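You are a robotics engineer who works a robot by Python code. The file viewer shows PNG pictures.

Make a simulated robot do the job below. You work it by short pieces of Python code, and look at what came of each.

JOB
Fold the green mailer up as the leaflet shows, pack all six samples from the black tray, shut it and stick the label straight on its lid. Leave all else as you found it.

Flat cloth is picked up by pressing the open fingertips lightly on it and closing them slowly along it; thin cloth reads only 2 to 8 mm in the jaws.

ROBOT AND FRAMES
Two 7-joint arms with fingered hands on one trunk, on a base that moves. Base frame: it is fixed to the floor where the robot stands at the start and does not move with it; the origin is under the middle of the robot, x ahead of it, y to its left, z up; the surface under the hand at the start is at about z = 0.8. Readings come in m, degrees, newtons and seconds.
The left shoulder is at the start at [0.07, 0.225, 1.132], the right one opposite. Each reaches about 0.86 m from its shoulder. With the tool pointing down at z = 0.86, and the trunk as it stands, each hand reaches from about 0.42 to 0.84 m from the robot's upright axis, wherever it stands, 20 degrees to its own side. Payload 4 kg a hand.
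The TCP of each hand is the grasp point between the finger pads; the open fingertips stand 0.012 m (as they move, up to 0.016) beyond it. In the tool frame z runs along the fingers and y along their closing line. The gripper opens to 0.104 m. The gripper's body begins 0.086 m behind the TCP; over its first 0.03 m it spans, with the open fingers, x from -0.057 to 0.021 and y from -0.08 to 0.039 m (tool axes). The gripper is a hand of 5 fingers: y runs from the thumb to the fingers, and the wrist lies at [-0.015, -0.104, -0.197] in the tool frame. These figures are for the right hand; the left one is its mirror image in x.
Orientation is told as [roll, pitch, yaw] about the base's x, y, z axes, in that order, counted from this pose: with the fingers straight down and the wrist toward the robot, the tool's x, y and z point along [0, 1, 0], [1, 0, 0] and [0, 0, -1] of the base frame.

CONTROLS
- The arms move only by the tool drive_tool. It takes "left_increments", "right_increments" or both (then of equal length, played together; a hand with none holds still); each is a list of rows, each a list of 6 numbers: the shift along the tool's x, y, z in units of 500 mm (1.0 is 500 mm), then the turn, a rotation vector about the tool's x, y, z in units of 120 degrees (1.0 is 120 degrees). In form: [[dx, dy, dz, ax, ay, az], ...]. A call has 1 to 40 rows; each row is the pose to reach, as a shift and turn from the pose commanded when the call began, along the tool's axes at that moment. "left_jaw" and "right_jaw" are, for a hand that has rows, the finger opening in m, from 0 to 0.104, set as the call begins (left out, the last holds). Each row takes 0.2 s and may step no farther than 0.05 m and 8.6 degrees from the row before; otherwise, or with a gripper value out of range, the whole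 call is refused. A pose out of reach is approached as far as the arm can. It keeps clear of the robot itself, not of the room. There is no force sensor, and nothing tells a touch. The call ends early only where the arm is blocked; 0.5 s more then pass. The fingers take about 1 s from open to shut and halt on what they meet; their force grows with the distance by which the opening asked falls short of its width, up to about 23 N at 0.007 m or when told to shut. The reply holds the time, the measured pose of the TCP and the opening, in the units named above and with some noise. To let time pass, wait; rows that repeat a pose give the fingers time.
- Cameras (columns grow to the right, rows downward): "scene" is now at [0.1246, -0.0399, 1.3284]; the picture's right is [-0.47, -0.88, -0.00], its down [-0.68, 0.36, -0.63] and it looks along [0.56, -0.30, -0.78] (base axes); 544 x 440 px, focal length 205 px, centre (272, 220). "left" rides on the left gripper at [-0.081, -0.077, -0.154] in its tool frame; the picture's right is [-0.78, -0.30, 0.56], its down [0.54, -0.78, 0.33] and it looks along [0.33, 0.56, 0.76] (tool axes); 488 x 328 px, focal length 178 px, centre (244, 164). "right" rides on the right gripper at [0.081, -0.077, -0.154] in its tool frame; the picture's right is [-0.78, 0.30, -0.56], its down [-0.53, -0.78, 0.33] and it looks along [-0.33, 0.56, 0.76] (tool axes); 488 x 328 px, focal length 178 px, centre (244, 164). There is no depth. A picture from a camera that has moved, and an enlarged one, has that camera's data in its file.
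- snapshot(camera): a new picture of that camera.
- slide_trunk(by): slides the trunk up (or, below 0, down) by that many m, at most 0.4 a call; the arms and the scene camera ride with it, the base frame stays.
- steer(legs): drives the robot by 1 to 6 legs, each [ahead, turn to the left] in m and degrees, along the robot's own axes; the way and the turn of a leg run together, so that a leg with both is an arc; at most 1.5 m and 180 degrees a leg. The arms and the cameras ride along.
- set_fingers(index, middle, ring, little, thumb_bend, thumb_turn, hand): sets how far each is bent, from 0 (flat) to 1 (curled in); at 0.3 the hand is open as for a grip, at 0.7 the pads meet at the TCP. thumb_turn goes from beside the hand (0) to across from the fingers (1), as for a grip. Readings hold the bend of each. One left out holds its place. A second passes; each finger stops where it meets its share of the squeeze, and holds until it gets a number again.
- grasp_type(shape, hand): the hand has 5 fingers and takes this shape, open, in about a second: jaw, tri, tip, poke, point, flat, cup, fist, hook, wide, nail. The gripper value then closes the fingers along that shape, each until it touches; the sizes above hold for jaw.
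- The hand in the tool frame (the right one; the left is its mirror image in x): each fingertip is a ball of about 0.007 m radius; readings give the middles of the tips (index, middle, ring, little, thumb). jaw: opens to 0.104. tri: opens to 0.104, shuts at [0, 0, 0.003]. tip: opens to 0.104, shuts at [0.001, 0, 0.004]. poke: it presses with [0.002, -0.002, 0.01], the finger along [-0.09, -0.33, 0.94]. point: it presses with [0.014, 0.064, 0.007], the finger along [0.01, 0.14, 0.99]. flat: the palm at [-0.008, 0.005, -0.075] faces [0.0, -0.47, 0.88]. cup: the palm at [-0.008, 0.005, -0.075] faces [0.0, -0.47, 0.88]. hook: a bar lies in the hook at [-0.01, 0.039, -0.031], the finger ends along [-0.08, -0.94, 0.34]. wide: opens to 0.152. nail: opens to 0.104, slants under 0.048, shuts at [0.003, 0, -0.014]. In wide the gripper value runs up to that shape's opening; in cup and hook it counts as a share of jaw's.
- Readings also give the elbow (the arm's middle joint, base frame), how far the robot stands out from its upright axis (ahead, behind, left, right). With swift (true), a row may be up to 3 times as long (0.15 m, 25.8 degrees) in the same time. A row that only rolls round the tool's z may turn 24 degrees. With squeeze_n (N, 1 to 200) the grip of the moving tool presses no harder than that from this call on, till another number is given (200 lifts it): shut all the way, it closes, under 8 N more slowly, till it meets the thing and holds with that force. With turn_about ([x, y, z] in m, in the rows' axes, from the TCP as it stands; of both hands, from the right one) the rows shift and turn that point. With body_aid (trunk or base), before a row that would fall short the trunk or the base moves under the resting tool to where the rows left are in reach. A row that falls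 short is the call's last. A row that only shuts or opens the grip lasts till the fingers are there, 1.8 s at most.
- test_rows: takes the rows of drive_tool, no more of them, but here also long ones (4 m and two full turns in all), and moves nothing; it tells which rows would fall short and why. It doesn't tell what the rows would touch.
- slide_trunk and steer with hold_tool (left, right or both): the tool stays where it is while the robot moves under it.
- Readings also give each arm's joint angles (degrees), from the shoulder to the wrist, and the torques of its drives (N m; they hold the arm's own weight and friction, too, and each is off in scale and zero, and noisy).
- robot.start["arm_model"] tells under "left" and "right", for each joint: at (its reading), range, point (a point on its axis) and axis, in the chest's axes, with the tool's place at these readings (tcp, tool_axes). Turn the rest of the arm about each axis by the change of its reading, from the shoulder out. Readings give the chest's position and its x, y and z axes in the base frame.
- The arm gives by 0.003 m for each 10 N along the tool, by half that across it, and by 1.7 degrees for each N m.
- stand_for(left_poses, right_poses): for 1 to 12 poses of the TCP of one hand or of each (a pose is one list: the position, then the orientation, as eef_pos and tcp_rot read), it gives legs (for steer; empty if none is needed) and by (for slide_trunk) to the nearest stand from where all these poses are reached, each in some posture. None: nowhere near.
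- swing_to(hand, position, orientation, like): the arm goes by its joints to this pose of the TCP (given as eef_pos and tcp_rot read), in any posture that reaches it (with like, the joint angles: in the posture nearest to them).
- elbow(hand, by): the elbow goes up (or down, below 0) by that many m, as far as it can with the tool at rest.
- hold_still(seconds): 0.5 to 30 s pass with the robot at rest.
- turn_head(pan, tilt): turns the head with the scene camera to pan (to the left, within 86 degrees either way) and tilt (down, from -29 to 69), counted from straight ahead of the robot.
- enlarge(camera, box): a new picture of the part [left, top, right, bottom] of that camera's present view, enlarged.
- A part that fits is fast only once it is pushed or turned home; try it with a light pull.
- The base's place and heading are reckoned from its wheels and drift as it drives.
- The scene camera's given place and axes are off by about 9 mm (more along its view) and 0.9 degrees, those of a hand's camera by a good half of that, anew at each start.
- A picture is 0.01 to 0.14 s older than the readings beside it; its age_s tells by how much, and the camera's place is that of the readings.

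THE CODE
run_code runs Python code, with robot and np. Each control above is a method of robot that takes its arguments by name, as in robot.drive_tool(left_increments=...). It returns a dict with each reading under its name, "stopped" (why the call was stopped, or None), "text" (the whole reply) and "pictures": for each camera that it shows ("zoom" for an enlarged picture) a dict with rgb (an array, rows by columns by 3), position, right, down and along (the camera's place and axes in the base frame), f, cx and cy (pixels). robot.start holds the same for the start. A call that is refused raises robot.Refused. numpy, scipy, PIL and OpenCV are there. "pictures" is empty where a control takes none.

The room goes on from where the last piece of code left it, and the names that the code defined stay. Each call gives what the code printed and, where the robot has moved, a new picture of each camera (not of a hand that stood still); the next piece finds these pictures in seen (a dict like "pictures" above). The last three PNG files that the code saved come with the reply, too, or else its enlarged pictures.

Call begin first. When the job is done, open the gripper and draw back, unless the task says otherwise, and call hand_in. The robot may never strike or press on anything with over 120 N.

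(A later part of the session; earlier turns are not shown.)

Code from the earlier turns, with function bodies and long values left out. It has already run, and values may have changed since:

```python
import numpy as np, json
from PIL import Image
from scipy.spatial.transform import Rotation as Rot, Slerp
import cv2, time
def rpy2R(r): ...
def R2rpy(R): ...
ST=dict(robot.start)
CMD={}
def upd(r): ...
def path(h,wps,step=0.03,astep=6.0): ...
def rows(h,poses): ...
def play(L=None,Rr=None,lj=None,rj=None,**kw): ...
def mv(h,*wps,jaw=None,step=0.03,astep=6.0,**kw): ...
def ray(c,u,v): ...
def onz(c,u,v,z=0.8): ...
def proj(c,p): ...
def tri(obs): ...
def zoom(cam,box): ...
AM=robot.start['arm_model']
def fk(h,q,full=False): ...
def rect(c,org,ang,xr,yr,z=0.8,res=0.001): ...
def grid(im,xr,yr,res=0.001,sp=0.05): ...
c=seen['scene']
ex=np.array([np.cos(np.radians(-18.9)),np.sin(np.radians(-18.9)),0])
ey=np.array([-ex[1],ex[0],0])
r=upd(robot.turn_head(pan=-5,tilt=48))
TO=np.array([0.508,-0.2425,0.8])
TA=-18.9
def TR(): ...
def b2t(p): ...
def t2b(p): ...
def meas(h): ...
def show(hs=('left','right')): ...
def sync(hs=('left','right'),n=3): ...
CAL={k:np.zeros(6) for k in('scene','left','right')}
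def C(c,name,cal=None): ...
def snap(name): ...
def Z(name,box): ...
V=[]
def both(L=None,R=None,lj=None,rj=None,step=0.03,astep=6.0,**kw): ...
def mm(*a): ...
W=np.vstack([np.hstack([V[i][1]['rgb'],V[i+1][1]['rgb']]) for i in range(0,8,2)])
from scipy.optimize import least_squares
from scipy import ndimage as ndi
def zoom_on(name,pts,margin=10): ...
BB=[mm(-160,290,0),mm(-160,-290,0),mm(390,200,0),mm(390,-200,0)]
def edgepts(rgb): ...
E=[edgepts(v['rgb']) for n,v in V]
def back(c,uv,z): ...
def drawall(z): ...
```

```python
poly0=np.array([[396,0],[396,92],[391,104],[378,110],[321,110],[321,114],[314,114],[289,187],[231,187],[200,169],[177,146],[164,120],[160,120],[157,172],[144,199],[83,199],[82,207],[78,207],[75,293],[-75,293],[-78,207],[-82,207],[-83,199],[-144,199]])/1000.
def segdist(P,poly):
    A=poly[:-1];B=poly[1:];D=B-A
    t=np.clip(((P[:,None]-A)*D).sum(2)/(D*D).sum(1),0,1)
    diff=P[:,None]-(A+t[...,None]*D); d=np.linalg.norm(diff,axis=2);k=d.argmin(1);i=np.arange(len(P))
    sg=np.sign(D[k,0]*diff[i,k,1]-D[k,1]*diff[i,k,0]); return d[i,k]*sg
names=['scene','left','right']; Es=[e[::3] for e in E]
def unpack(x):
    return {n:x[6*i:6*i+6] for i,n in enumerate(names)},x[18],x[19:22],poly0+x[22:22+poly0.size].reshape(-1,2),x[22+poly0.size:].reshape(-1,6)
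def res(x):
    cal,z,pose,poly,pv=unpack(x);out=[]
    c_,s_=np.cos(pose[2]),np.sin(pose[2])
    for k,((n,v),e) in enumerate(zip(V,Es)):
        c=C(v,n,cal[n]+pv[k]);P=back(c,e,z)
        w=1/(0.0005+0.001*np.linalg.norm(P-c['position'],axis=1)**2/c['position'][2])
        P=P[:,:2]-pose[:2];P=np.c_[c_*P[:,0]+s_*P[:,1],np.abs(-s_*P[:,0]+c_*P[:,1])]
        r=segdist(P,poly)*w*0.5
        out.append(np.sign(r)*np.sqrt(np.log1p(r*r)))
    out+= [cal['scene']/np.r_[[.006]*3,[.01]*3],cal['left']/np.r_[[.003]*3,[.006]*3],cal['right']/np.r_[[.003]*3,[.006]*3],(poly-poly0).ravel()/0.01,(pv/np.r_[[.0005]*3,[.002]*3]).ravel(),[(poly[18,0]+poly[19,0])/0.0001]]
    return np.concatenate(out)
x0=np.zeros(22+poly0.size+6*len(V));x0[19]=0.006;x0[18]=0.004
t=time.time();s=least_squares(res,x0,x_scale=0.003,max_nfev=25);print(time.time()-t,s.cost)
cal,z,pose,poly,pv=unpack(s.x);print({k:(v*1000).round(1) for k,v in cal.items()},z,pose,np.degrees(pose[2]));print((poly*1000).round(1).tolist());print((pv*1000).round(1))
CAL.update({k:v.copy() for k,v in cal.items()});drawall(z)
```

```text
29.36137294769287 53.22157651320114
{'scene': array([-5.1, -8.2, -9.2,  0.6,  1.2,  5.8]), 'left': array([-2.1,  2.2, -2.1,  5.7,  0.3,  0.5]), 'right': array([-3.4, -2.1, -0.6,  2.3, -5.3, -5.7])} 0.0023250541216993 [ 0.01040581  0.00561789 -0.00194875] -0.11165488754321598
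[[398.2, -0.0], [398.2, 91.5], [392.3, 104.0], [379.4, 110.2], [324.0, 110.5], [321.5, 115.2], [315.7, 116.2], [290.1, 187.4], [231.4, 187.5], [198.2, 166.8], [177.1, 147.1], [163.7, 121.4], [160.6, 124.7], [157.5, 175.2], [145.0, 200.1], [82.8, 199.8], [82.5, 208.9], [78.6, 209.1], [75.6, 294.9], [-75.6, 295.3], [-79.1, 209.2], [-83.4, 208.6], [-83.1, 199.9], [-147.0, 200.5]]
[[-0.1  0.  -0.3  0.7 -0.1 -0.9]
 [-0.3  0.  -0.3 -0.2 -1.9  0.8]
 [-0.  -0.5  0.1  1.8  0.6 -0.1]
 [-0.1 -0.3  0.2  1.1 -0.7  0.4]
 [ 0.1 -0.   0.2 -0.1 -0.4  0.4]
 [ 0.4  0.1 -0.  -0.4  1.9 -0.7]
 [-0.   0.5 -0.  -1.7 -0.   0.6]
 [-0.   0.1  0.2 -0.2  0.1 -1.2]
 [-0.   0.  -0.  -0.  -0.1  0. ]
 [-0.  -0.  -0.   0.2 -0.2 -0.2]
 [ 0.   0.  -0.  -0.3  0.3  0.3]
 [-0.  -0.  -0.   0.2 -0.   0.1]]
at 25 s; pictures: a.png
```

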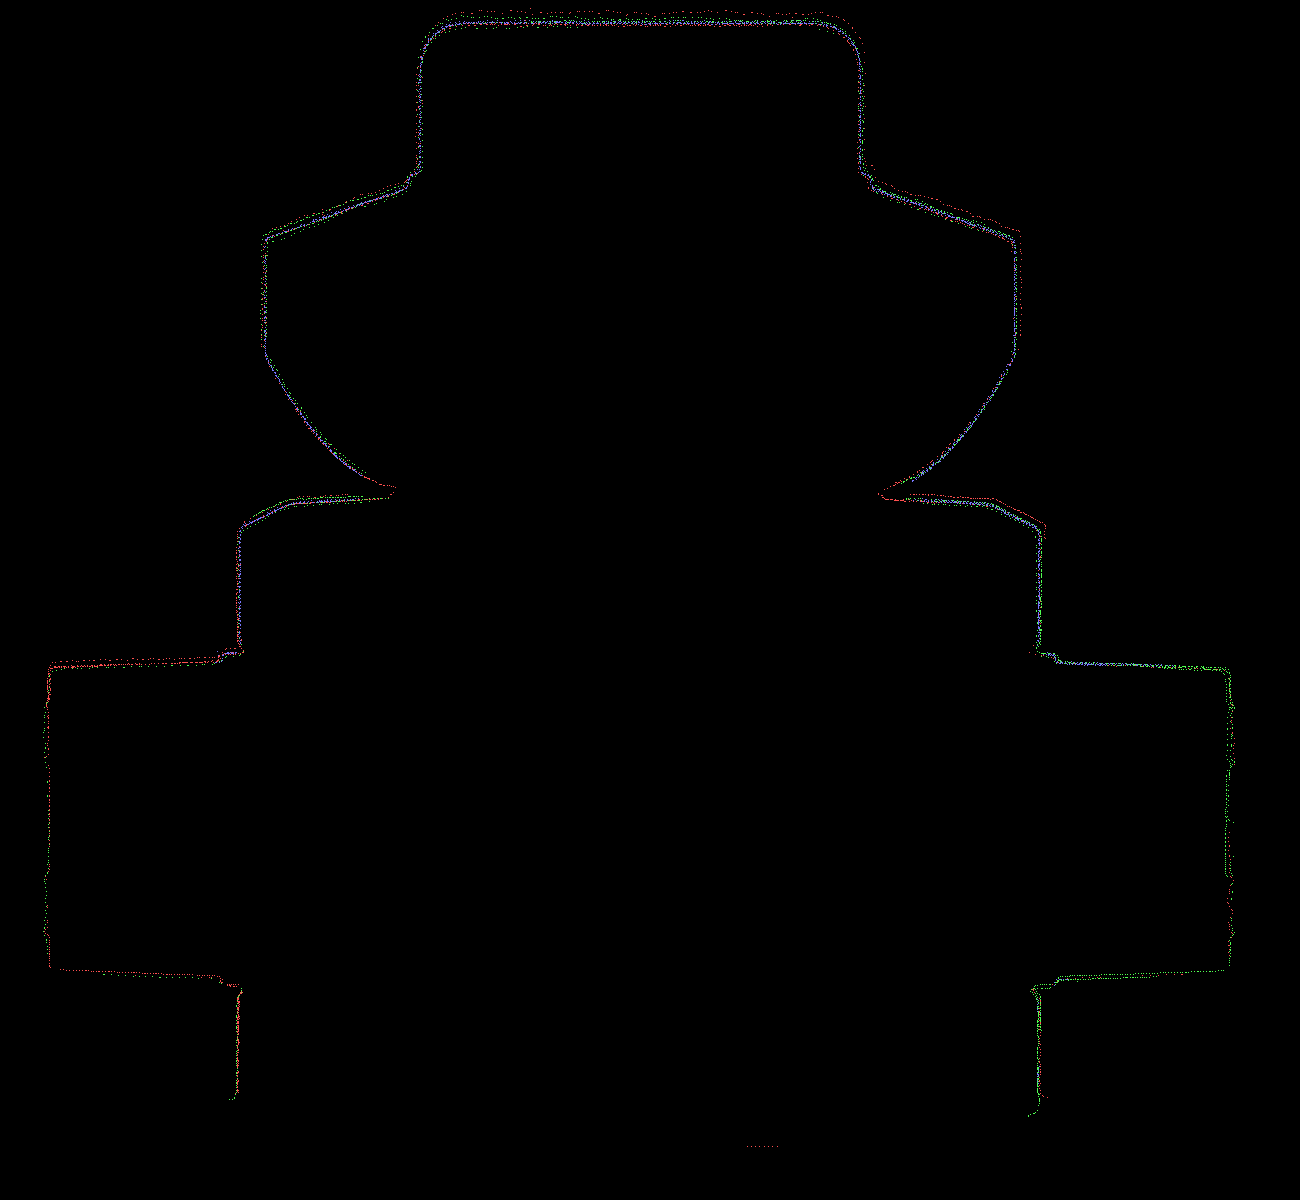

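```python
TO=t2b([pose[0],pose[1],0]); TA=TA+np.degrees(pose[2]); print(TO,TA)
def rectT(c,xr,yr,z=0.0023,res=0.001,sp=0.05):
    return grid(rect(c,(0,0),0,xr,yr,z,res),xr,yr,res,sp)
Image.fromarray(rectT(C(V[0][1],'left'),(-0.11,0.2),(0.05,0.31),res=0.0003,sp=0.02)).save('a.png')
Image.fromarray(rectT(C(V[2][1],'left'),(0.03,0.41),(-0.13,0.22),res=0.0004,sp=0.02)).save('b.png')
def chest():
    A=np.array(ST['chest axes']); 
    if A[0,1]>0 and ST['robot x, y, heading'][2]<0: A=A.T
    M=A.T if abs(np.degrees(np.arctan2(A[0,1],A[0,0]))-ST['robot x, y, heading'][2])<5 else A
    return b2t(ST['chest position']),TR().T@M
def fkT(h,q,dz=0):
    cp,cR=chest();P,Q,pts,axs=fk(h,q,True);cp=cp+[0,0,dz]
    return cR@P+cp,cR@Q,pts@cR.T+cp,axs@cR.T
LIM=np.array(AM['left']['range'])
def ik(h,p,R,q0=None,dz=0,wq=0.002):
    R=np.array(R,float); R=rpy2R(R) if R.shape==(3,) else R
    q0=np.array(ST[h+'_joint angles'] if q0 is None else q0,float);q0=np.clip(q0,LIM[:,0]+3.1,LIM[:,1]-3.1)
    def f(q):
        P,Q,_,_=fkT(h,q,dz)
        return np.r_[(P-p)*1000,np.degrees(Rot.from_matrix(Q@R.T).as_rotvec())*3,(q-q0)*wq]
    s=least_squares(f,q0,bounds=(LIM[:,0]+3,LIM[:,1]-3),max_nfev=60)
    return s.x,np.linalg.norm(s.fun[:6])
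print(fkT('left',ST['left_joint angles'])[0],meas('left')[0],chest()[0])
q,e=ik('right',mm(0,-220,150),[0,-10,10],[55,40,-60,110,40,-80,50]);print(q.round(),e,fkT('right',q)[2][3])
```

```text
[ 0.51966451 -0.24055562  0.8       ] -19.011654887543216
[-0.07054522  0.19439891  0.07958034] [-0.071685    0.19250413  0.0801    ] [-0.5683023   0.05936332  0.3324    ]
[ 51.  64. -43. 115.  53. -67.  36.] 0.001757429015857166 [-0.3603627  -0.45255585  0.24316213]
at 25 s; pictures: a.png, b.png
```

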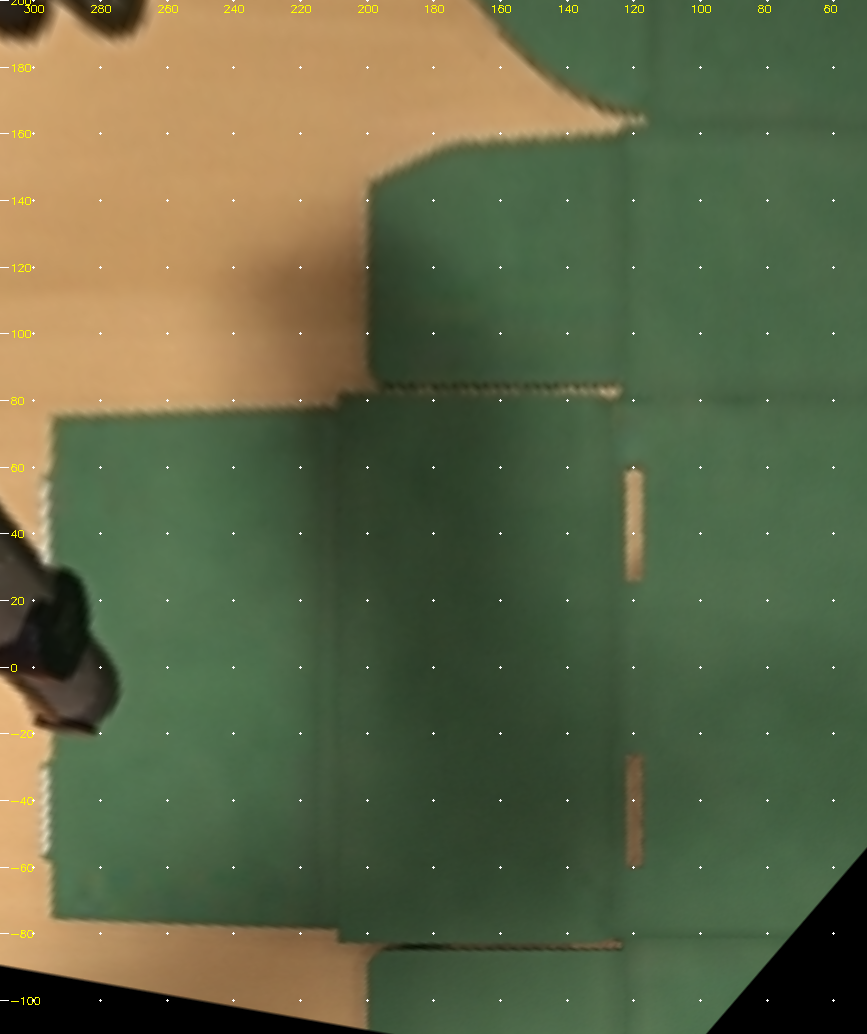

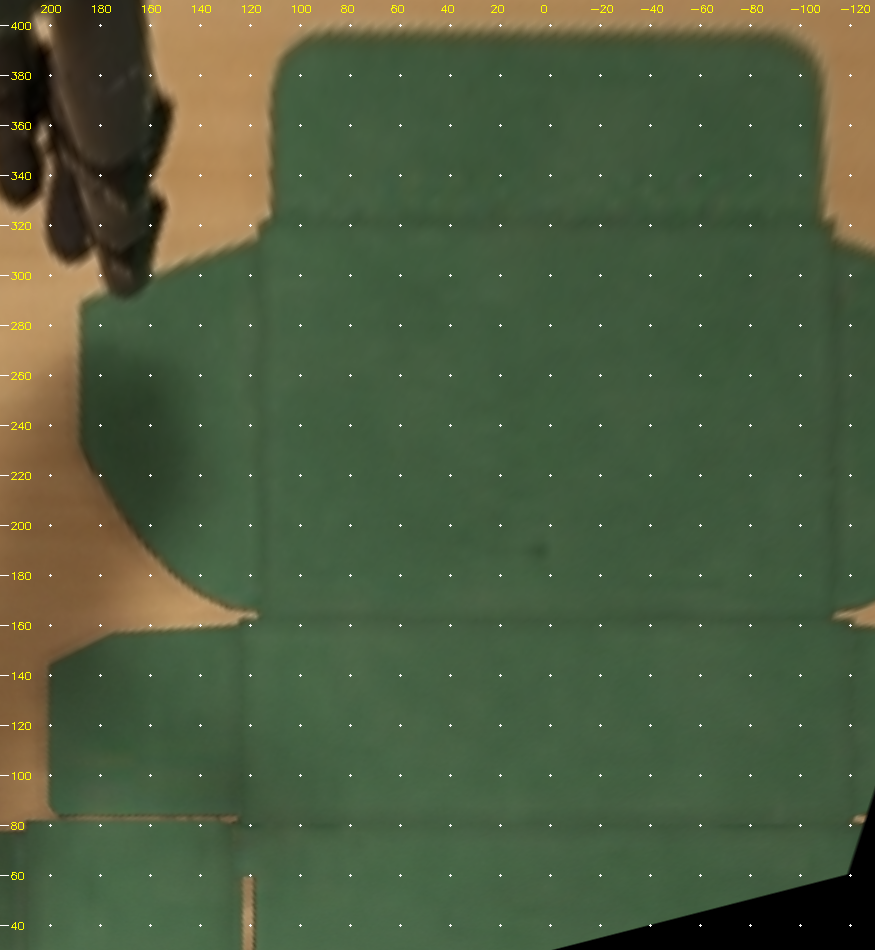

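```python
sync()
STD=None
def extra(r):
    keys=('time_s','left_eef','left_tcp','left_grip','left_shape','left_bend','left_fingertips','left_joint ','left_elbow','right_eef','right_tcp','right_grip','right_shape','right_bend','right_fingertips','right_joint ','right_elbow','trunk travel','robot x','stands out','chest ','head pan','left joints allow','right joints allow','at ')
    ex=[l for l in r['text'].split('\n') if not l.startswith(keys)]
    if ex: print('>>',' | '.join(ex))
    return ex
def play(L=None,Rr=None,lj=None,rj=None,**kw):
    P={'left':L,'right':Rr}; P={h:v for h,v in P.items() if v}
    n=max(len(v) for v in P.values())
    P={h:list(v)+[v[-1]]*(n-len(v)) for h,v in P.items()}
    i=0
    while i<n:
        m=min(40,n-i)
        while True:
            rr={h:rows(h,v[i:i+m]) for h,v in P.items()}
            if all(np.abs(np.array(x)).max()<=1 for x in rr.values()): break
            m-=1
        a={h+'_increments':x for h,x in rr.items()}
        if lj is not None and 'left' in P: a['left_jaw']=lj
        if rj is not None and 'right' in P: a['right_jaw']=rj
        r=upd(robot.drive_tool(**a,**kw)); ex=extra(r)
        for h in P: CMD[h]=P[h][i+m-1]
        if r['stopped'] or any('short' in l for l in ex):
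            print('STOPPED',r['stopped']); sync(tuple(P)); show(tuple(P))
            raise RuntimeError('stopped')
        i+=m
    return r
def swing(h,p,R,like=None):
    R=np.array(R,float); R=rpy2R(R) if R.shape==(3,) else R
    kw={} if like is None else {'like':[float(x) for x in like]}
    r=upd(robot.swing_to(hand=h,position=[float(x) for x in t2b(p)],orientation=[float(x) for x in R2rpy(TR()@R)],**kw));extra(r)
    CMD[h]=(np.array(p,float),R); upd(robot.hold_still(seconds=0.5)); show([h]); return r
both([(mm(-60,220,200),[0,-20,0])],[(mm(-60,-200,200),[0,-20,0])])
q,e=ik('right',mm(-40,-200,200),[0,-20,10],[50,40,-55,120,20,-80,50]);print(q.round(),e,fkT('right',q)[2][3])
r=swing('right',mm(-40,-200,200),[0,-20,10],q)
```

```text
left [-60.9 220.4 201.4] [ -0.5 -20.1   0.4] w 0.1038 err [-0.9  0.4  1.4] [-0.5 -0.1  0.2] J [  48   36  -38  136   22 -103   52] elb [-292  469  161]
right [ -60.2 -200.7  200.2] [  0.2 -20.2  -0.3] w 0.1037 err [-0.2 -0.7  0.2] [ 0.2 -0.2 -0.2] J [-25 128  16 136  33 -46 106] elb [-388 -419  514]
[ 42.  68. -32. 130.  47. -67.  44.] 0.002130445656364294 [-0.39086775 -0.46594263  0.24580368]
right [ -40.5 -199.1  200.1] [ -0.3 -20.   10. ] w 0.1037 err [-0.5  0.9  0.1] [-0.3 -0.  -0.1] J [ 41  67 -30 130  46 -68  44] elb [-392 -465  243]
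at 31 s; pictures: scene, right, left
```

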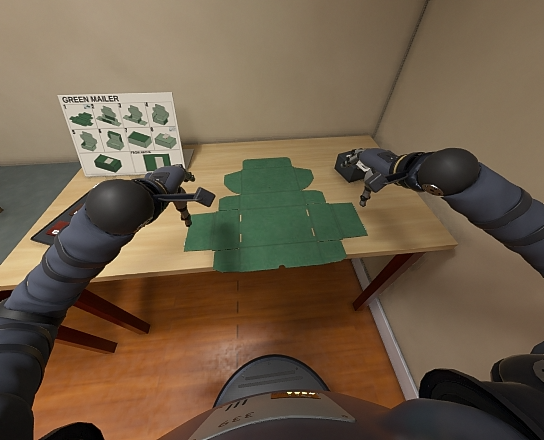

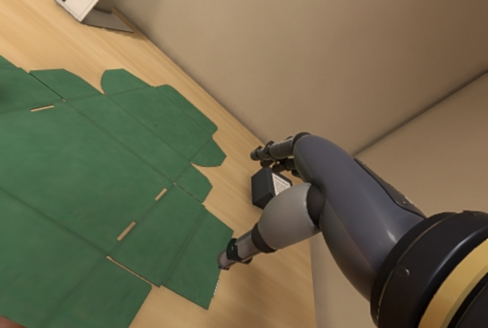

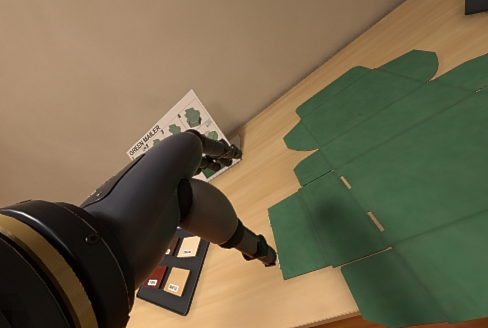

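```python
def shape(h,s):
    r=upd(robot.grasp_type(shape=s,hand=h));extra(r);return r
def fing(h,**kw):
    r=upd(robot.set_fingers(hand=h,**kw));extra(r);return r
def tips(h):
    p,R=meas(h);return np.array(ST[h+'_fingertips'])@R.T+p
def Rax(z,y):
    z=np.array(z,float);z/=np.linalg.norm(z);y=np.array(y,float);y-=z*(y@z);y/=np.linalg.norm(y);return np.array([np.cross(y,z),y,z]).T
mv('right',(mm(20,-60,200),[0,-20,75]))
ims=[]
for s in['jaw','point','poke','flat','hook','nail','tip','wide','fist']:
    shape('right',s);print(s,ST['right_bend'],(np.array(ST['right_fingertips'])*1000).round().astype(int).tolist())
    p,R=meas('right');z_=zoom_on('scene',[p+R@mm(a,b,c) for a in(-60,80) for b in(-110,110) for c in(-200,20)],0)
    ims.append(cv2.putText(cv2.resize(z_['rgb'],(440,356)),s,(5,20),0,0.7,(255,255,0),2))
Image.fromarray(np.vstack([np.hstack(ims[i:i+3]) for i in(0,3,6)])).save('a.png')
```

```text
right [ 19.6 -59.7 202.3] [  0.2 -20.   75.4] w 0.1037 err [-0.4  0.3  2.3] [0.  0.2 0.5] J [ 60  38 -39  86  99 -74 -40] elb [-251 -355  214]
jaw [0.3, 0.3, 0.3, 0.3, 0.3, 0.97] [[5, 58, 3], [-11, 59, 4], [-27, 59, 0], [-43, 57, -18], [1, -58, 1]]
point [0.28, 0.98, 0.98, 0.96, 0.98, 0.59] [[14, 64, -1], [-9, -7, -55], [-24, -11, -59], [-37, -10, -61], [19, 33, -27]]
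poke [0.67, 0.9, 0.92, 0.92, 1.0, 0.93] [[2, 5, 4], [-10, -4, -41], [-24, -7, -51], [-39, -8, -56], [12, 0, -40]]
flat [0.03, 0.03, 0.04, 0.12, 0.33, 0.2] [[11, 92, -19], [-12, 103, -16], [-33, 94, -20], [-56, 69, -30], [43, 55, -46]]
hook [0.58, 0.51, 0.52, 0.64, 0.33, 0.11] [[8, 34, -16], [-11, 38, -10], [-28, 37, -13], [-47, 23, -29], [49, 50, -44]]
nail [0.31, 0.91, 0.92, 0.93, 0.33, 0.93] [[1, 57, 3], [-10, -3, -44], [-25, -6, -51], [-38, -9, -57], [8, -56, 3]]
tip [0.32, 0.93, 0.95, 0.96, 0.3, 0.97] [[0, 56, 3], [-9, -4, -48], [-24, -6, -56], [-37, -8, -61], [0, -59, 2]]
wide [0.15, 0.17, 0.19, 0.13, 0.0, 1.0] [[7, 81, -14], [-11, 80, -12], [-30, 75, -12], [-46, 71, -29], [1, -83, -16]]
fist [0.97, 0.98, 0.98, 0.97, 0.95, 0.68] [[6, -7, -54], [-10, -9, -54], [-25, -10, -60], [-38, -10, -62], [21, 20, -20]]
at 44 s; pictures: scene, right, a.png
```

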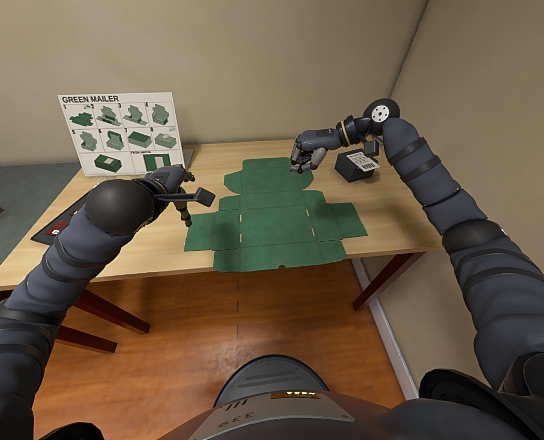

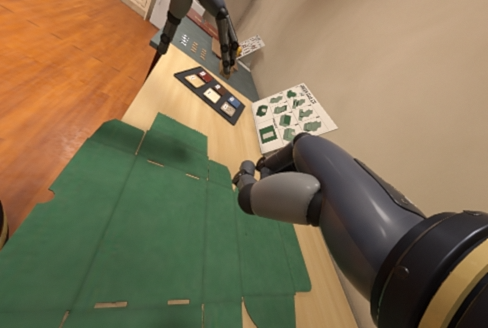

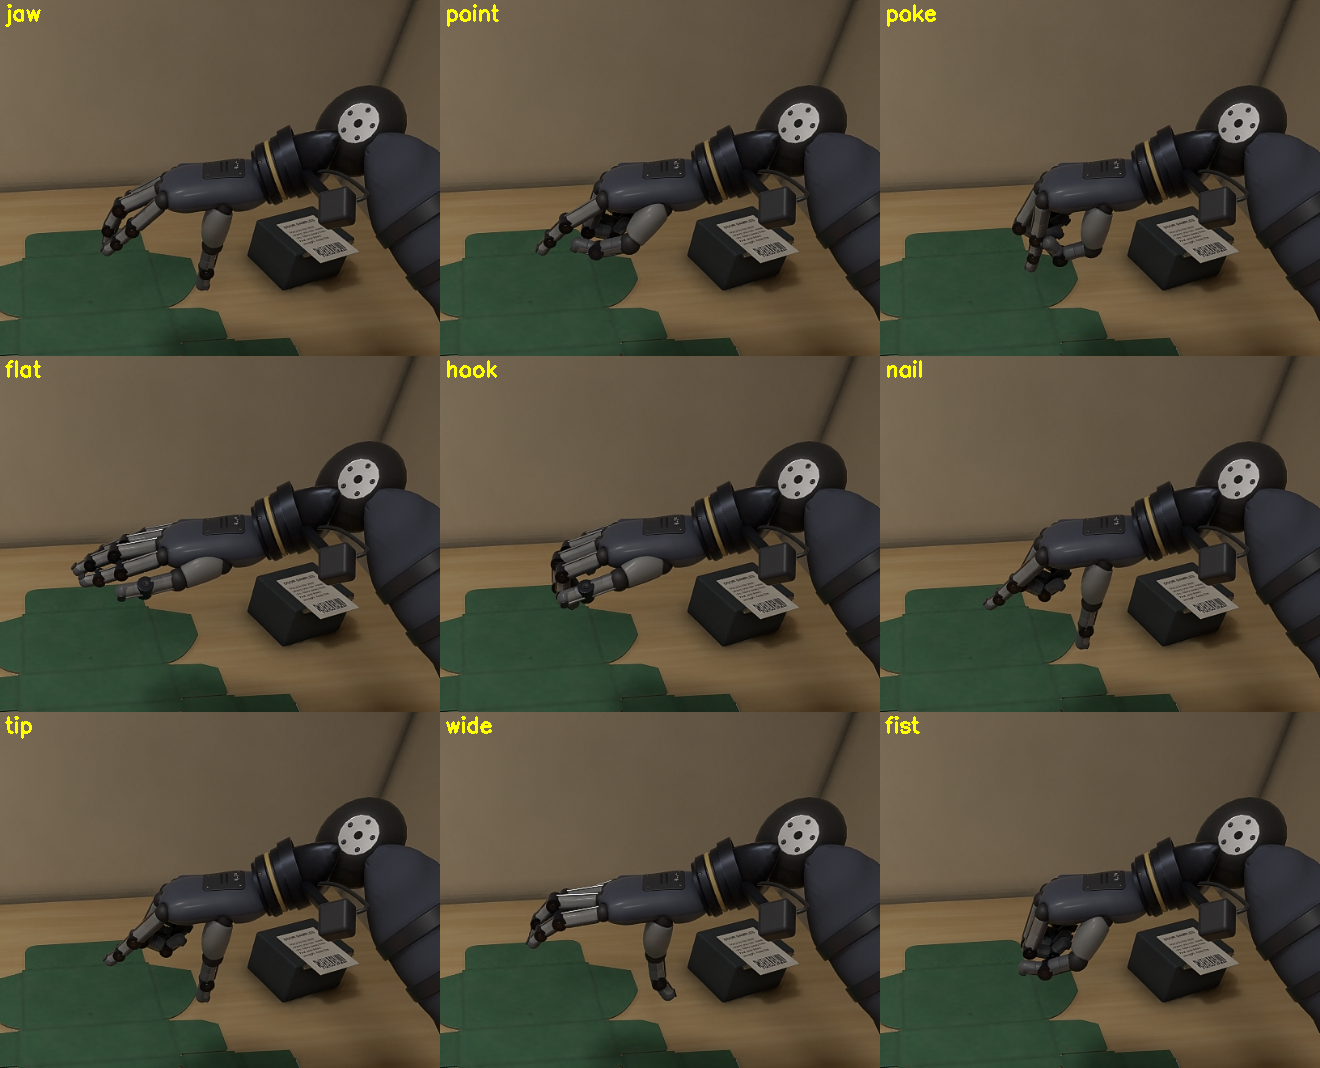

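```python
shape('right','point'); fing('right',index=0.03); print(ST['right_bend'],ST['right_fingertips'])
zz=C(zoom_on('scene',[mm(-200,300,0),mm(-200,-300,0),mm(-60,300,0),mm(-60,-300,0)],0),'scene')
Image.fromarray(rectT(zz,(-0.2,-0.06),(-0.3,0.3),z=0.0,res=0.0005,sp=0.02)).save('a.png')
def chk(h,p,R,q0=None,dz=0):
    q,e=ik(h,p,R,q0,dz);pts=fkT(h,q,dz)[2];print(h,q.round().astype(int),'err %.1f'%e,'elb',(pts[3]*1000).round(),'wr',(pts[5]*1000).round());return q
def at(tip,R,off):
    R=np.array(R,float); R=rpy2R(R) if R.shape==(3,) else R
    return (np.array(tip,float)-R@np.array(off,float),R)
IDX=np.array(ST['right_fingertips'][0])
for yaw in(-50,-70,-90): chk('left',mm(30,50,12),[0,0,yaw])
for yaw in(20,40,60): chk('right',*at(mm(-152,-40,-10),[0,-41,yaw],IDX),q0=[20,50,-40,130,40,-40,40])
```

```text
[0.04, 1.0, 1.0, 1.0, 0.99, 0.86] [[0.0106, 0.0922, -0.0189], [-0.01, -0.0067, -0.057], [-0.0246, -0.0097, -0.0631], [-0.0368, -0.0095, -0.0671], [0.0177, 0.0312, -0.0261]]
left [ 52  14 -53  81  49 -68  -3] err 0.0 elb [-242.  353.  144.] wr [-26. 140. 209.]
left [ 55  13 -52  72  66 -69 -30] err 0.0 elb [-230.  346.  159.] wr [  8. 153. 209.]
left [ 67  13 -70  59  93 -67 -55] err 0.0 elb [-200.  345.  216.] wr [ 45. 154. 209.]
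right [ -9  51 -58 120 -76 -43 105] err 0.0 elb [-520. -411.  116.] wr [-393. -155.   -4.]
right [-23  47 -27 114  15   7  11] err 0.0 elb [-569. -401.  115.] wr [-339. -230.   -4.]
right [ 13  63 -62 103  11  25  30] err 0.0 elb [-449. -452.  177.] wr [-263. -283.   -4.]
at 47 s; pictures: scene, right, a.png
```

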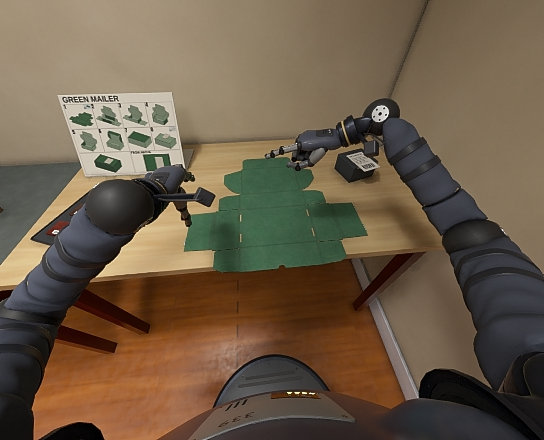

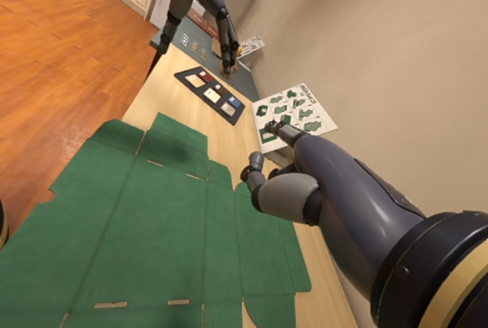

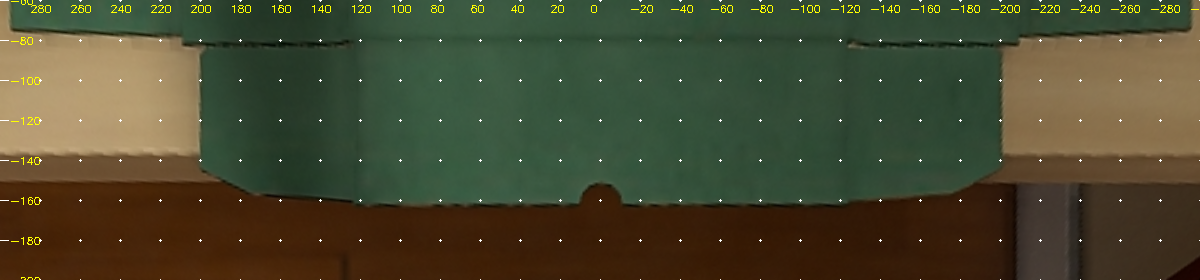

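```python
# box model (mm); hinge: parent, point, axis (positive = fold up)
def my(P): return [(x,-y) for x,y in P]
earF=[(-84,122.5),(-84,200),(-145,200),(-157,175),(-160,122.5)]; earB=[(-x,y) for x,y in earF]
side=[(-82.5,126),(82.5,126),(82.5,208),(-82.5,208)];spine=[(-78.5,208),(78.5,208),(78.5,214),(-78.5,214)]
inner=[(-78.5,214),(78.5,214),(75.5,294),(57,294),(56,297),(30,297),(29,294),(-29,294),(-30,297),(-56,297),(-57,294),(-75.5,294)]
wing=[(165,114),(166,125),(177,147),(198,167),(231,187.5),(290,187.5),(316,114)]
PAN={'base':(None,None,None,[(-81,-126),(81,-126),(81,126),(-81,126)]),
'F':('base',(-81,0),(0,1),[(-81,-122.5),(-81,122.5),(-162,122.5),(-162,-122.5)]),
'B':('base',(81,0),(0,-1),[(81,-122.5),(81,122.5),(162,122.5),(162,-122.5)]),
'eFL':('F',(0,122.5),(1,0),earF),'eFR':('F',(0,-122.5),(-1,0),my(earF)),
'eBL':('B',(0,122.5),(1,0),earB),'eBR':('B',(0,-122.5),(-1,0),my(earB)),
'SL':('base',(0,126),(1,0),side),'SR':('base',(0,-126),(-1,0),my(side)),
'pL':('SL',(0,208),(1,0),spine),'pR':('SR',(0,-208),(-1,0),my(spine)),
'IL':('pL',(0,214),(1,0),inner),'IR':('pR',(0,-214),(-1,0),my(inner)),
'lid':('B',(162,0),(0,-1),[(162,-114),(162,114),(321,114),(321,-114)]),
'wL':('lid',(0,114),(1,0),wing),'wR':('lid',(0,-114),(-1,0),my(wing)),
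'T':('lid',(321,0),(0,-1),[(321,-110),(321,110),(380,110),(392,104),(397,92),(397,-92),(392,-104),(380,-110)])}
BX=dict(x=0.,y=0.,yaw=0.,**{k:0. for k in PAN if k not in('base','pL','pR')})
def frames(b=None,**kw):
    b=dict(BX if b is None else b,**kw);Fm={}
    for k,(par,pt,ax,poly) in PAN.items():
        if par is None:
            Fm[k]=(Rot.from_euler('xyz',[b.get('roll',0),b.get('pitch',0),b['yaw']],degrees=True).as_matrix(),np.array([b['x'],b['y'],1.2+b.get('z',0)])/1000);continue
        a=b['I'+k[1]]/2 if k in('pL','pR','IL','IR') else b[k]
        Rh=Rot.from_rotvec(np.r_[ax,0]*np.radians(a)).as_matrix();p=np.r_[pt,0]/1000;Rp,tp=Fm[par]
        Fm[k]=(Rp@Rh,tp+Rp@(p-Rh@p))
    return Fm
def pp(k,x,y,n=0,b=None,**kw):
    R,t=frames(b,**kw)[k];return R@mm(x,y,n)+t
def polys(b=None,**kw):
    Fm=frames(b,**kw);return {k:np.c_[np.array(v[3])/1000,np.zeros(len(v[3]))]@Fm[k][0].T+Fm[k][1] for k,v in PAN.items()}
def overlay(c,b=None,keys=None,scale=1,hands=(),**kw):
    im=cv2.resize(np.ascontiguousarray(c['rgb']),None,fx=scale,fy=scale,interpolation=cv2.INTER_CUBIC)
    for k,P in polys(b,**kw).items():
        if keys and k not in keys: continue
        if min((P-c['position'])@c['along'])<0.01: continue
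        uv=np.array([proj(c,p) for p in P])*scale-0.5
        cv2.polylines(im,[np.round(uv*16).astype(np.int32)],True,(255,255,0) if k[0] not in'ew' else (255,120,255),1,cv2.LINE_AA,4)
    for h in hands:
        S,r,nm=hand_spheres(h,*meas(h))
        for s,rr in zip(S,r):
            w=(s-c['position'])@c['along']
            if w>0.03: cv2.circle(im,tuple(int(x) for x in proj(c,s)*scale),int(rr/w*c['f']*scale),(0,200,255),1)
    return im
def hand_local(h,ft=None):
    sg=np.array([1 if h=='right' else -1,1,1]); ft=np.array(ST[h+'_fingertips'] if ft is None else ft)*1000*sg
    S=[];r=[];nm=[]
    def cap(a,b,r0,r1,name,n=4):
        for t in np.linspace(0,1,n): S.append(np.array(a)*(1-t)+np.array(b)*t);r.append(r0*(1-t)+r1*t);nm.append(name)
    M=np.array([(8,22,-72),(-11,24,-72),(-29,21,-75),(-45,15,-80)],float)
    def knee(a,b,l1,l2,sgn):
        d=b-a;L=np.linalg.norm(d);u=d/L;n=np.array([0,u[2],-u[1]])*sgn;n/=np.linalg.norm(n)
        x=np.clip((L*L+l1*l1-l2*l2)/(2*L),-l1,l1) if L<l1+l2 else L*l1/(l1+l2)
        return a+u*x+n*np.sqrt(max(0,l1*l1-x*x))*(L<l1+l2)
    for i,f in enumerate(('idx','mid','ring','lit')):
        k=knee(M[i],ft[i],45,44 if i<3 else 36,1);cap(M[i],k,11,9,f,5);cap(k,ft[i],9,7,f,6);cap(M[i],(-15+(M[i][0]+18)*.6,-55,-140),13,24,'palm',5)
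    tb=np.array([8,-45,-110.]);k=knee(tb,ft[4],58,58,-1);cap(tb,k,17,11,'thumb',4);cap(k,ft[4],10,7,'thumb',7)
    cap((-15,-62,-150),(-15,-104,-197),38,44,'wrist',3);cap((30,-75,-155),(85,-82,-162),10,10,'cam',4);cap((85,-82,-162),(85,-82,-162),26,26,'cam',1)
    return np.array(S)*sg/1000,np.array(r)/1000,nm
def hand_spheres(h,p,R,ft=None):
    S,r,nm=hand_local(h,ft);return S@R.T+p,r,nm
def clear(h,p,R,b=None,ft=None,thr=6,**kw):
    R=np.array(R,float); R=rpy2R(R) if R.shape==(3,) else R
    S,r,nm=hand_spheres(h,p,R,ft);Fm=frames(b,**kw);out={}
    for k,v in PAN.items():
        if k[0]=='p':continue
        Lc=(S-Fm[k][1])@Fm[k][0]*1000;poly=np.array(v[3],'f4')
        dd=np.array([max(0,-cv2.pointPolygonTest(poly,(float(a),float(b_)),True)) for a,b_,_ in Lc]);d=np.hypot(dd,Lc[:,2])-r*1000-1.2
        for i in np.where(d<thr)[0]:
            key=nm[i]+'-'+k;out[key]=min(out.get(key,99),round(d[i]))
    d=np.hypot(np.maximum(0,-0.137-S[:,0]),np.maximum(0,S[:,2])+np.maximum(0,-0.03-S[:,2]))*1000-r*1000
    for i in np.where(d<thr)[0]: key=nm[i]+'-table';out[key]=min(out.get(key,99),round(d[i]))
    return out
def hh(Lp,Rp,lft=None,rft=None):
    f=lambda R:(rpy2R(R) if np.shape(R)==(3,) else R)
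    A,ra,na=hand_spheres('left',Lp[0],f(Lp[1]),lft);B,rb,nb=hand_spheres('right',Rp[0],f(Rp[1]),rft)
    d=np.linalg.norm(A[:,None]-B,axis=2)-ra[:,None]-rb;i,j=np.unravel_index(d.argmin(),d.shape);return round(d[i,j]*1000),na[i],nb[j]
def ZS(pts=None,m=4):
    if pts is None: pts=np.vstack(list(polys().values()))
    return C(zoom_on('scene',pts,m),'scene')
def save(im,n='a.png'): Image.fromarray(np.ascontiguousarray(im)).save(n)
p,R=meas('right');c=ZS([p+R@mm(a,b,c) for a in(-60,80) for b in(-110,110) for c in(-200,20)],0);save(overlay(c,hands=['right'],scale=2))
mv('right',at(mm(-190,-70,120),[0,-41,45],IDX))
mv('left',(mm(30,50,100),[0,0,-75]),(mm(30,50,25),None))
for z_ in(18,15,13,11):
    mv('left',(mm(30,50,z_),None));print((tips('left')[:,2]*1000).round(1),ST['left_bend'],ST['left_joint torques'])
```

```text
right [-224.3 -118.1   44.4] [ -0.4 -41.1  45. ] w 0.0506 err [-1.4 -0.1 -0.8] [-0.1 -0.3 -0.3] J [-24  87 -32 137  85  26 -37] elb [-491 -495  301]
left [29.7 50.1 27.8] [ -0.2  -0.1 -74.8] w 0.1038 err [-0.3  0.1  2.8] [-0.1  0.2  0.2] J [ 57  13 -52  70  70 -72 -35] elb [-223  343  171]
left [29.9 51.1 20.3] [ -0.2  -0.1 -74.7] w 0.1038 err [-0.1  1.1  2.3] [-0.1  0.2  0.3] J [ 56  13 -52  70  69 -71 -35] elb [-223  341  165]
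[17.  16.2 20.3 39.7 18. ] [0.3, 0.3, 0.3, 0.3, 0.3, 0.97] [18.88, -0.15, 3.77, 3.0, 0.59, 0.57, -0.11]
left [29.6 50.5 17.1] [ -0.2  -0.1 -74.7] w 0.1038 err [-0.4  0.5  2.1] [-0.1  0.2  0.3] J [ 56  13 -52  70  69 -71 -36] elb [-226  346  166]
[13.8 13.  17.1 36.5 14.8] [0.3, 0.3, 0.3, 0.3, 0.3, 0.97] [19.3, 0.06, 3.65, 3.73, 0.47, 0.61, -0.01]
left [30.1 51.9 15.3] [ -0.2  -0.1 -74.8] w 0.1038 err [0.1 1.9 2.3] [-0.1  0.2  0.2] J [ 56  13 -52  70  69 -71 -36] elb [-227  344  162]
[12.  11.2 15.3 34.7 13. ] [0.3, 0.3, 0.3, 0.3, 0.3, 0.97] [18.72, 1.02, 3.62, 3.45, 0.5, 0.54, 0.0]
left [29.8 52.  14.1] [  0.1  -0.4 -74.7] w 0.1032 err [-0.2  2.   3.1] [-0.4 -0.2  0.3] J [ 56  13 -52  70  69 -70 -36] elb [-226  343  162]
[11.1 10.3 14.6 34.  11.5] [0.3, 0.3, 0.3, 0.3, 0.3, 0.97] [16.72, 1.04, 3.09, 2.97, 0.25, 0.11, -0.13]
at 55 s; pictures: scene, right, left, a.png
```

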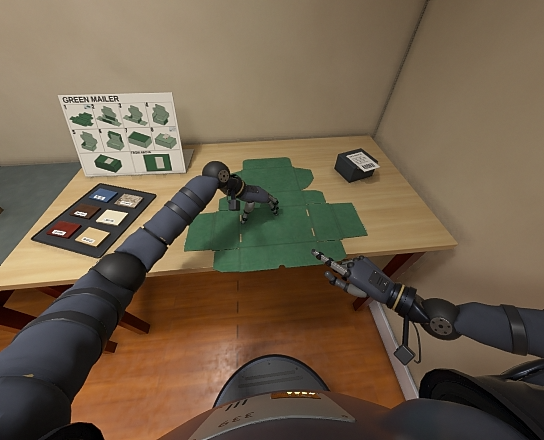

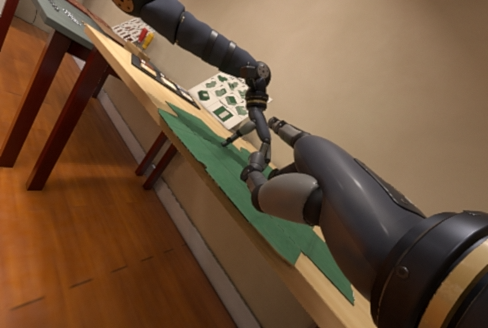

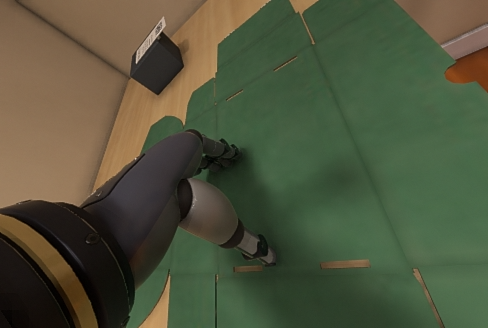

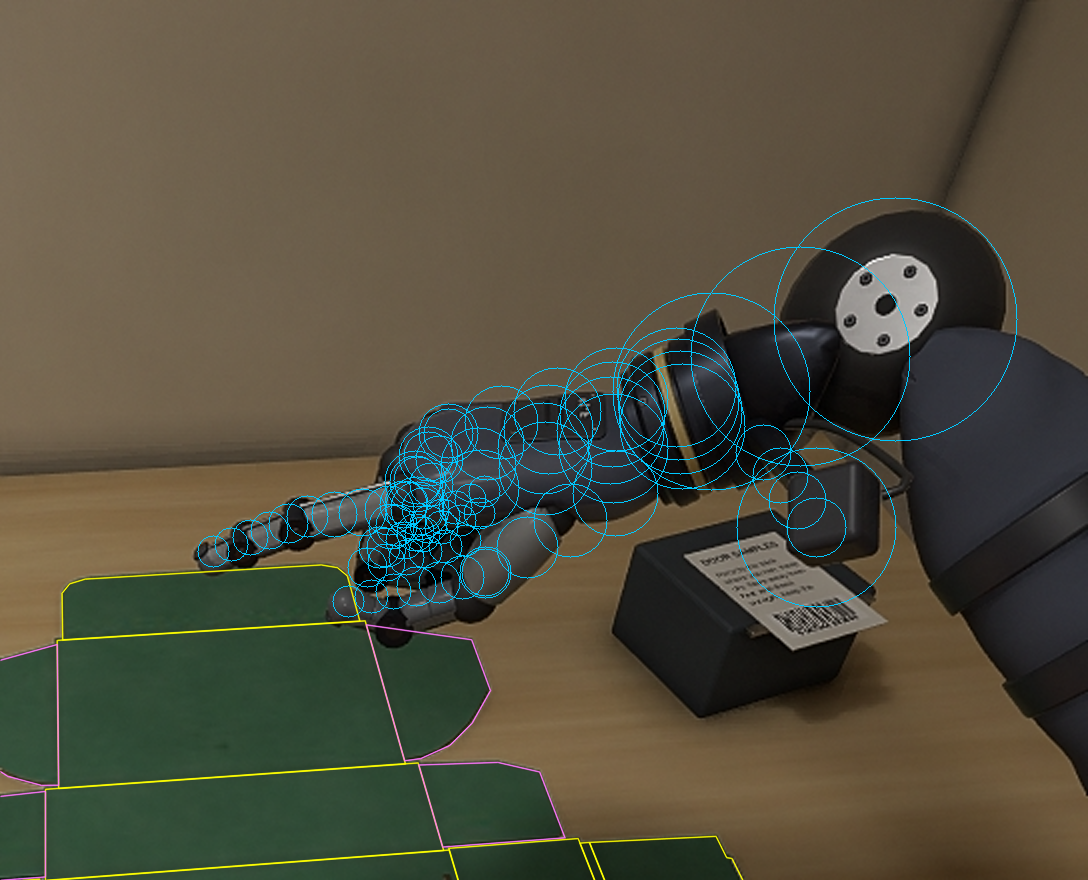

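```python
mv('left',(mm(30,50,9),None));print((tips('left')[:,2]*1000).round(1),ST['left_bend'],ST['left_joint torques'])
def fw(th,y=-55,r=151,pitch=None):
    pitch=-41+max(0,th-70)*0.7 if pitch is None else pitch
    return at(pp('F',-r,y,-8.5,F=th),[0,pitch,40],IDX)
for th in(0,30,60,90,120,140): print(th,clear('right',*fw(th),F=th),hh(CMD['left'],fw(th)))
mv('right',at(mm(-185,-75,-18),[0,-41,40],IDX),at(mm(-151,-55,-18),[0,-41,40],IDX))
mv('right',*[fw(t) for t in range(0,61,6)])
c=ZS();save(overlay(c,F=60,scale=2))
```

```text
left [30.  51.8 13.6] [  0.2  -0.7 -74.8] w 0.103 err [0.  1.8 4.6] [-0.6 -0.4  0.2] J [ 56  13 -52  70  70 -70 -36] elb [-227  345  160]
[10.9 10.2 14.4 33.8 10.7] [0.3, 0.3, 0.3, 0.3, 0.3, 0.97] [15.31, 0.68, 2.25, 2.31, 0.07, 0.06, -0.01]
0 {'idx-F': -5} (183, 'idx', 'idx')
30 {'idx-F': -4} (175, 'idx', 'idx')
60 {'idx-F': -2} (153, 'idx', 'idx')
90 {'idx-F': -1} (122, 'idx', 'idx')
120 {'idx-F': 1} (88, 'idx', 'idx')
140 {'idx-F': 1} (68, 'idx', 'idx')
right [-189.1  -99.3  -94. ] [  0.1 -41.4  40.2] w 0.0506 err [-1.1  0.6 -1.2] [ 0.3 -0.3  0.3] J [-11  58 -45 112  60  19 -25] elb [-516 -441  149]
right [-162.5  -97.4  -16.7] [ -0.3 -41.1  40.5] w 0.0503 err [-2.1  2.5  0.5] [-0.1 -0.2  0.3] J [-22  52 -19 124  77  -3 -42] elb [-554 -422  129]
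at 60 s; pictures: scene, right, left, a.png
```

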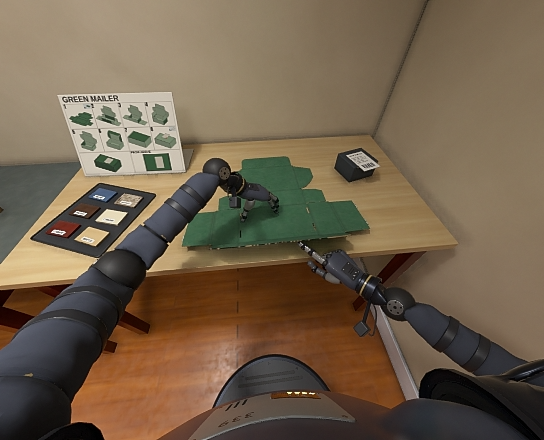

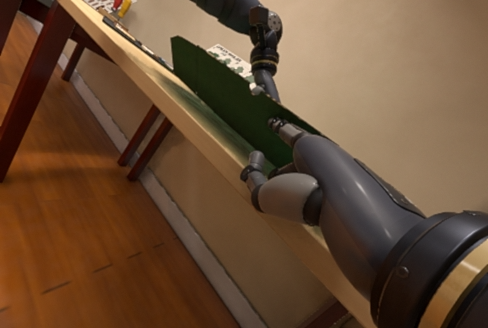

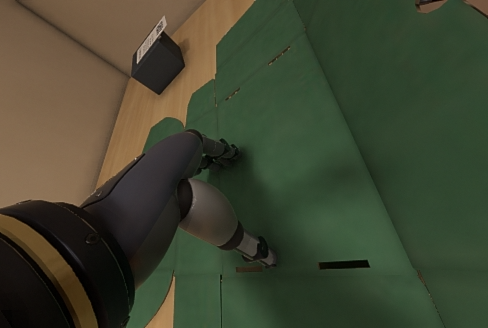

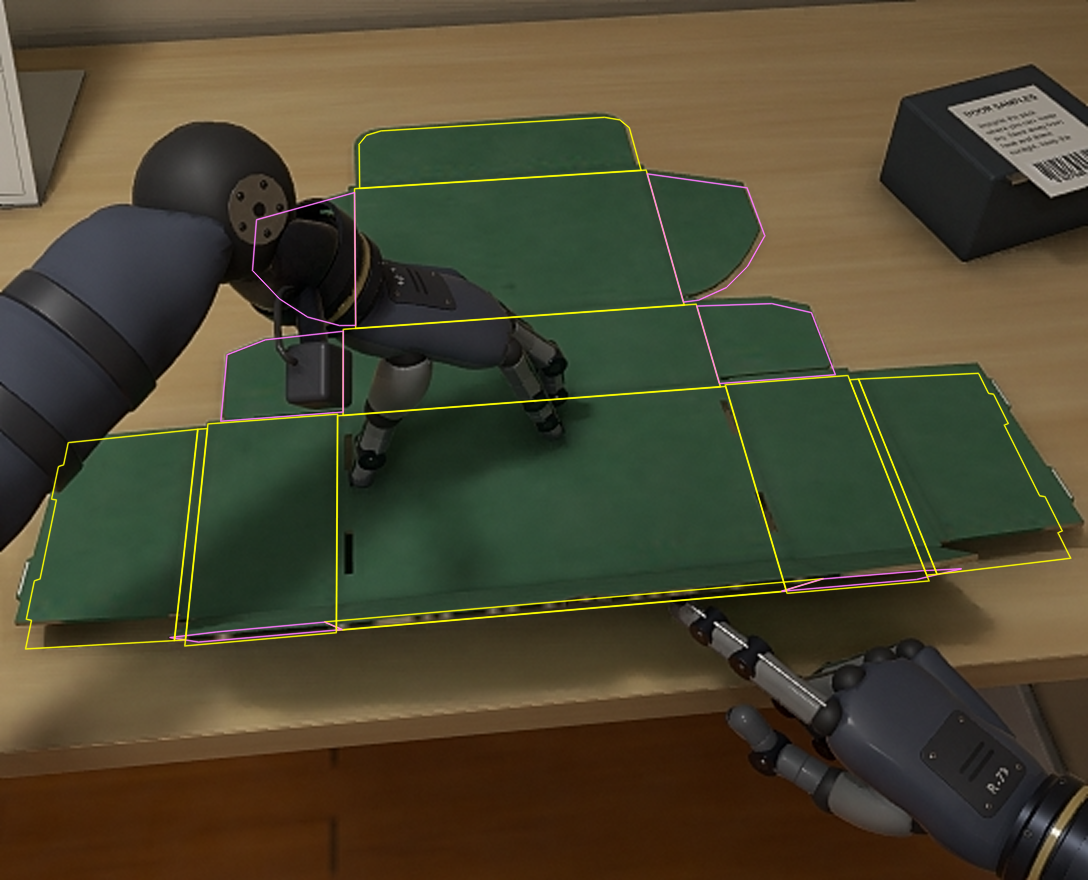

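```python
upd(robot.hold_still(seconds=0.5));show();print((tips('left')*1000).round(1),ST['left_bend'],ST['left_joint torques'],ST['right_bend'],(tips('right')[0]*1000).round(1))
cr=Z('right',[140,10,340,190]);save(overlay(cr,F=60,scale=2),'a.png')
cl=C(snap('left'),'left');save(overlay(cl,F=60,scale=2),'b.png')
save(cv2.resize(ZS([mm(-100,300,0),mm(100,100,0),mm(-100,100,80)])['rgb'],None,fx=2,fy=2),'c.png')
```

```text
left [34.  50.  18.9] [  0.3   0.1 -74.6] w 0.1002 err [ 4.  -0.   9.9] [ 0.2 -0.3  0.4] J [ 57  12 -52  69  69 -71 -36] elb [-223  345  167]
right [-161.5  -98.4  -17.4] [ -0.3 -41.   40.5] w 0.0504 err [-1.2  1.5 -0.2] [-0.2 -0.1  0.3] J [-22  51 -18 124  77  -3 -42] elb [-554 -421  131]
[[ 43.8  -8.5  16.4]
 [ 61.3  -5.7  16.1]
 [ 76.8   0.2  18.9]
 [ 89.7   6.6  38.4]
 [ 18.5 107.6  17.6]] [0.3, 0.29, 0.3, 0.3, 0.11, 1.0] [10.05, 2.18, 0.51, 1.06, 0.18, -0.86, -0.07] [0.0, 1.0, 1.0, 1.0, 0.99, 0.86] [-125.9  -53.1   62.4]
at 60 s; pictures: scene, left, a.png, b.png, c.png
```

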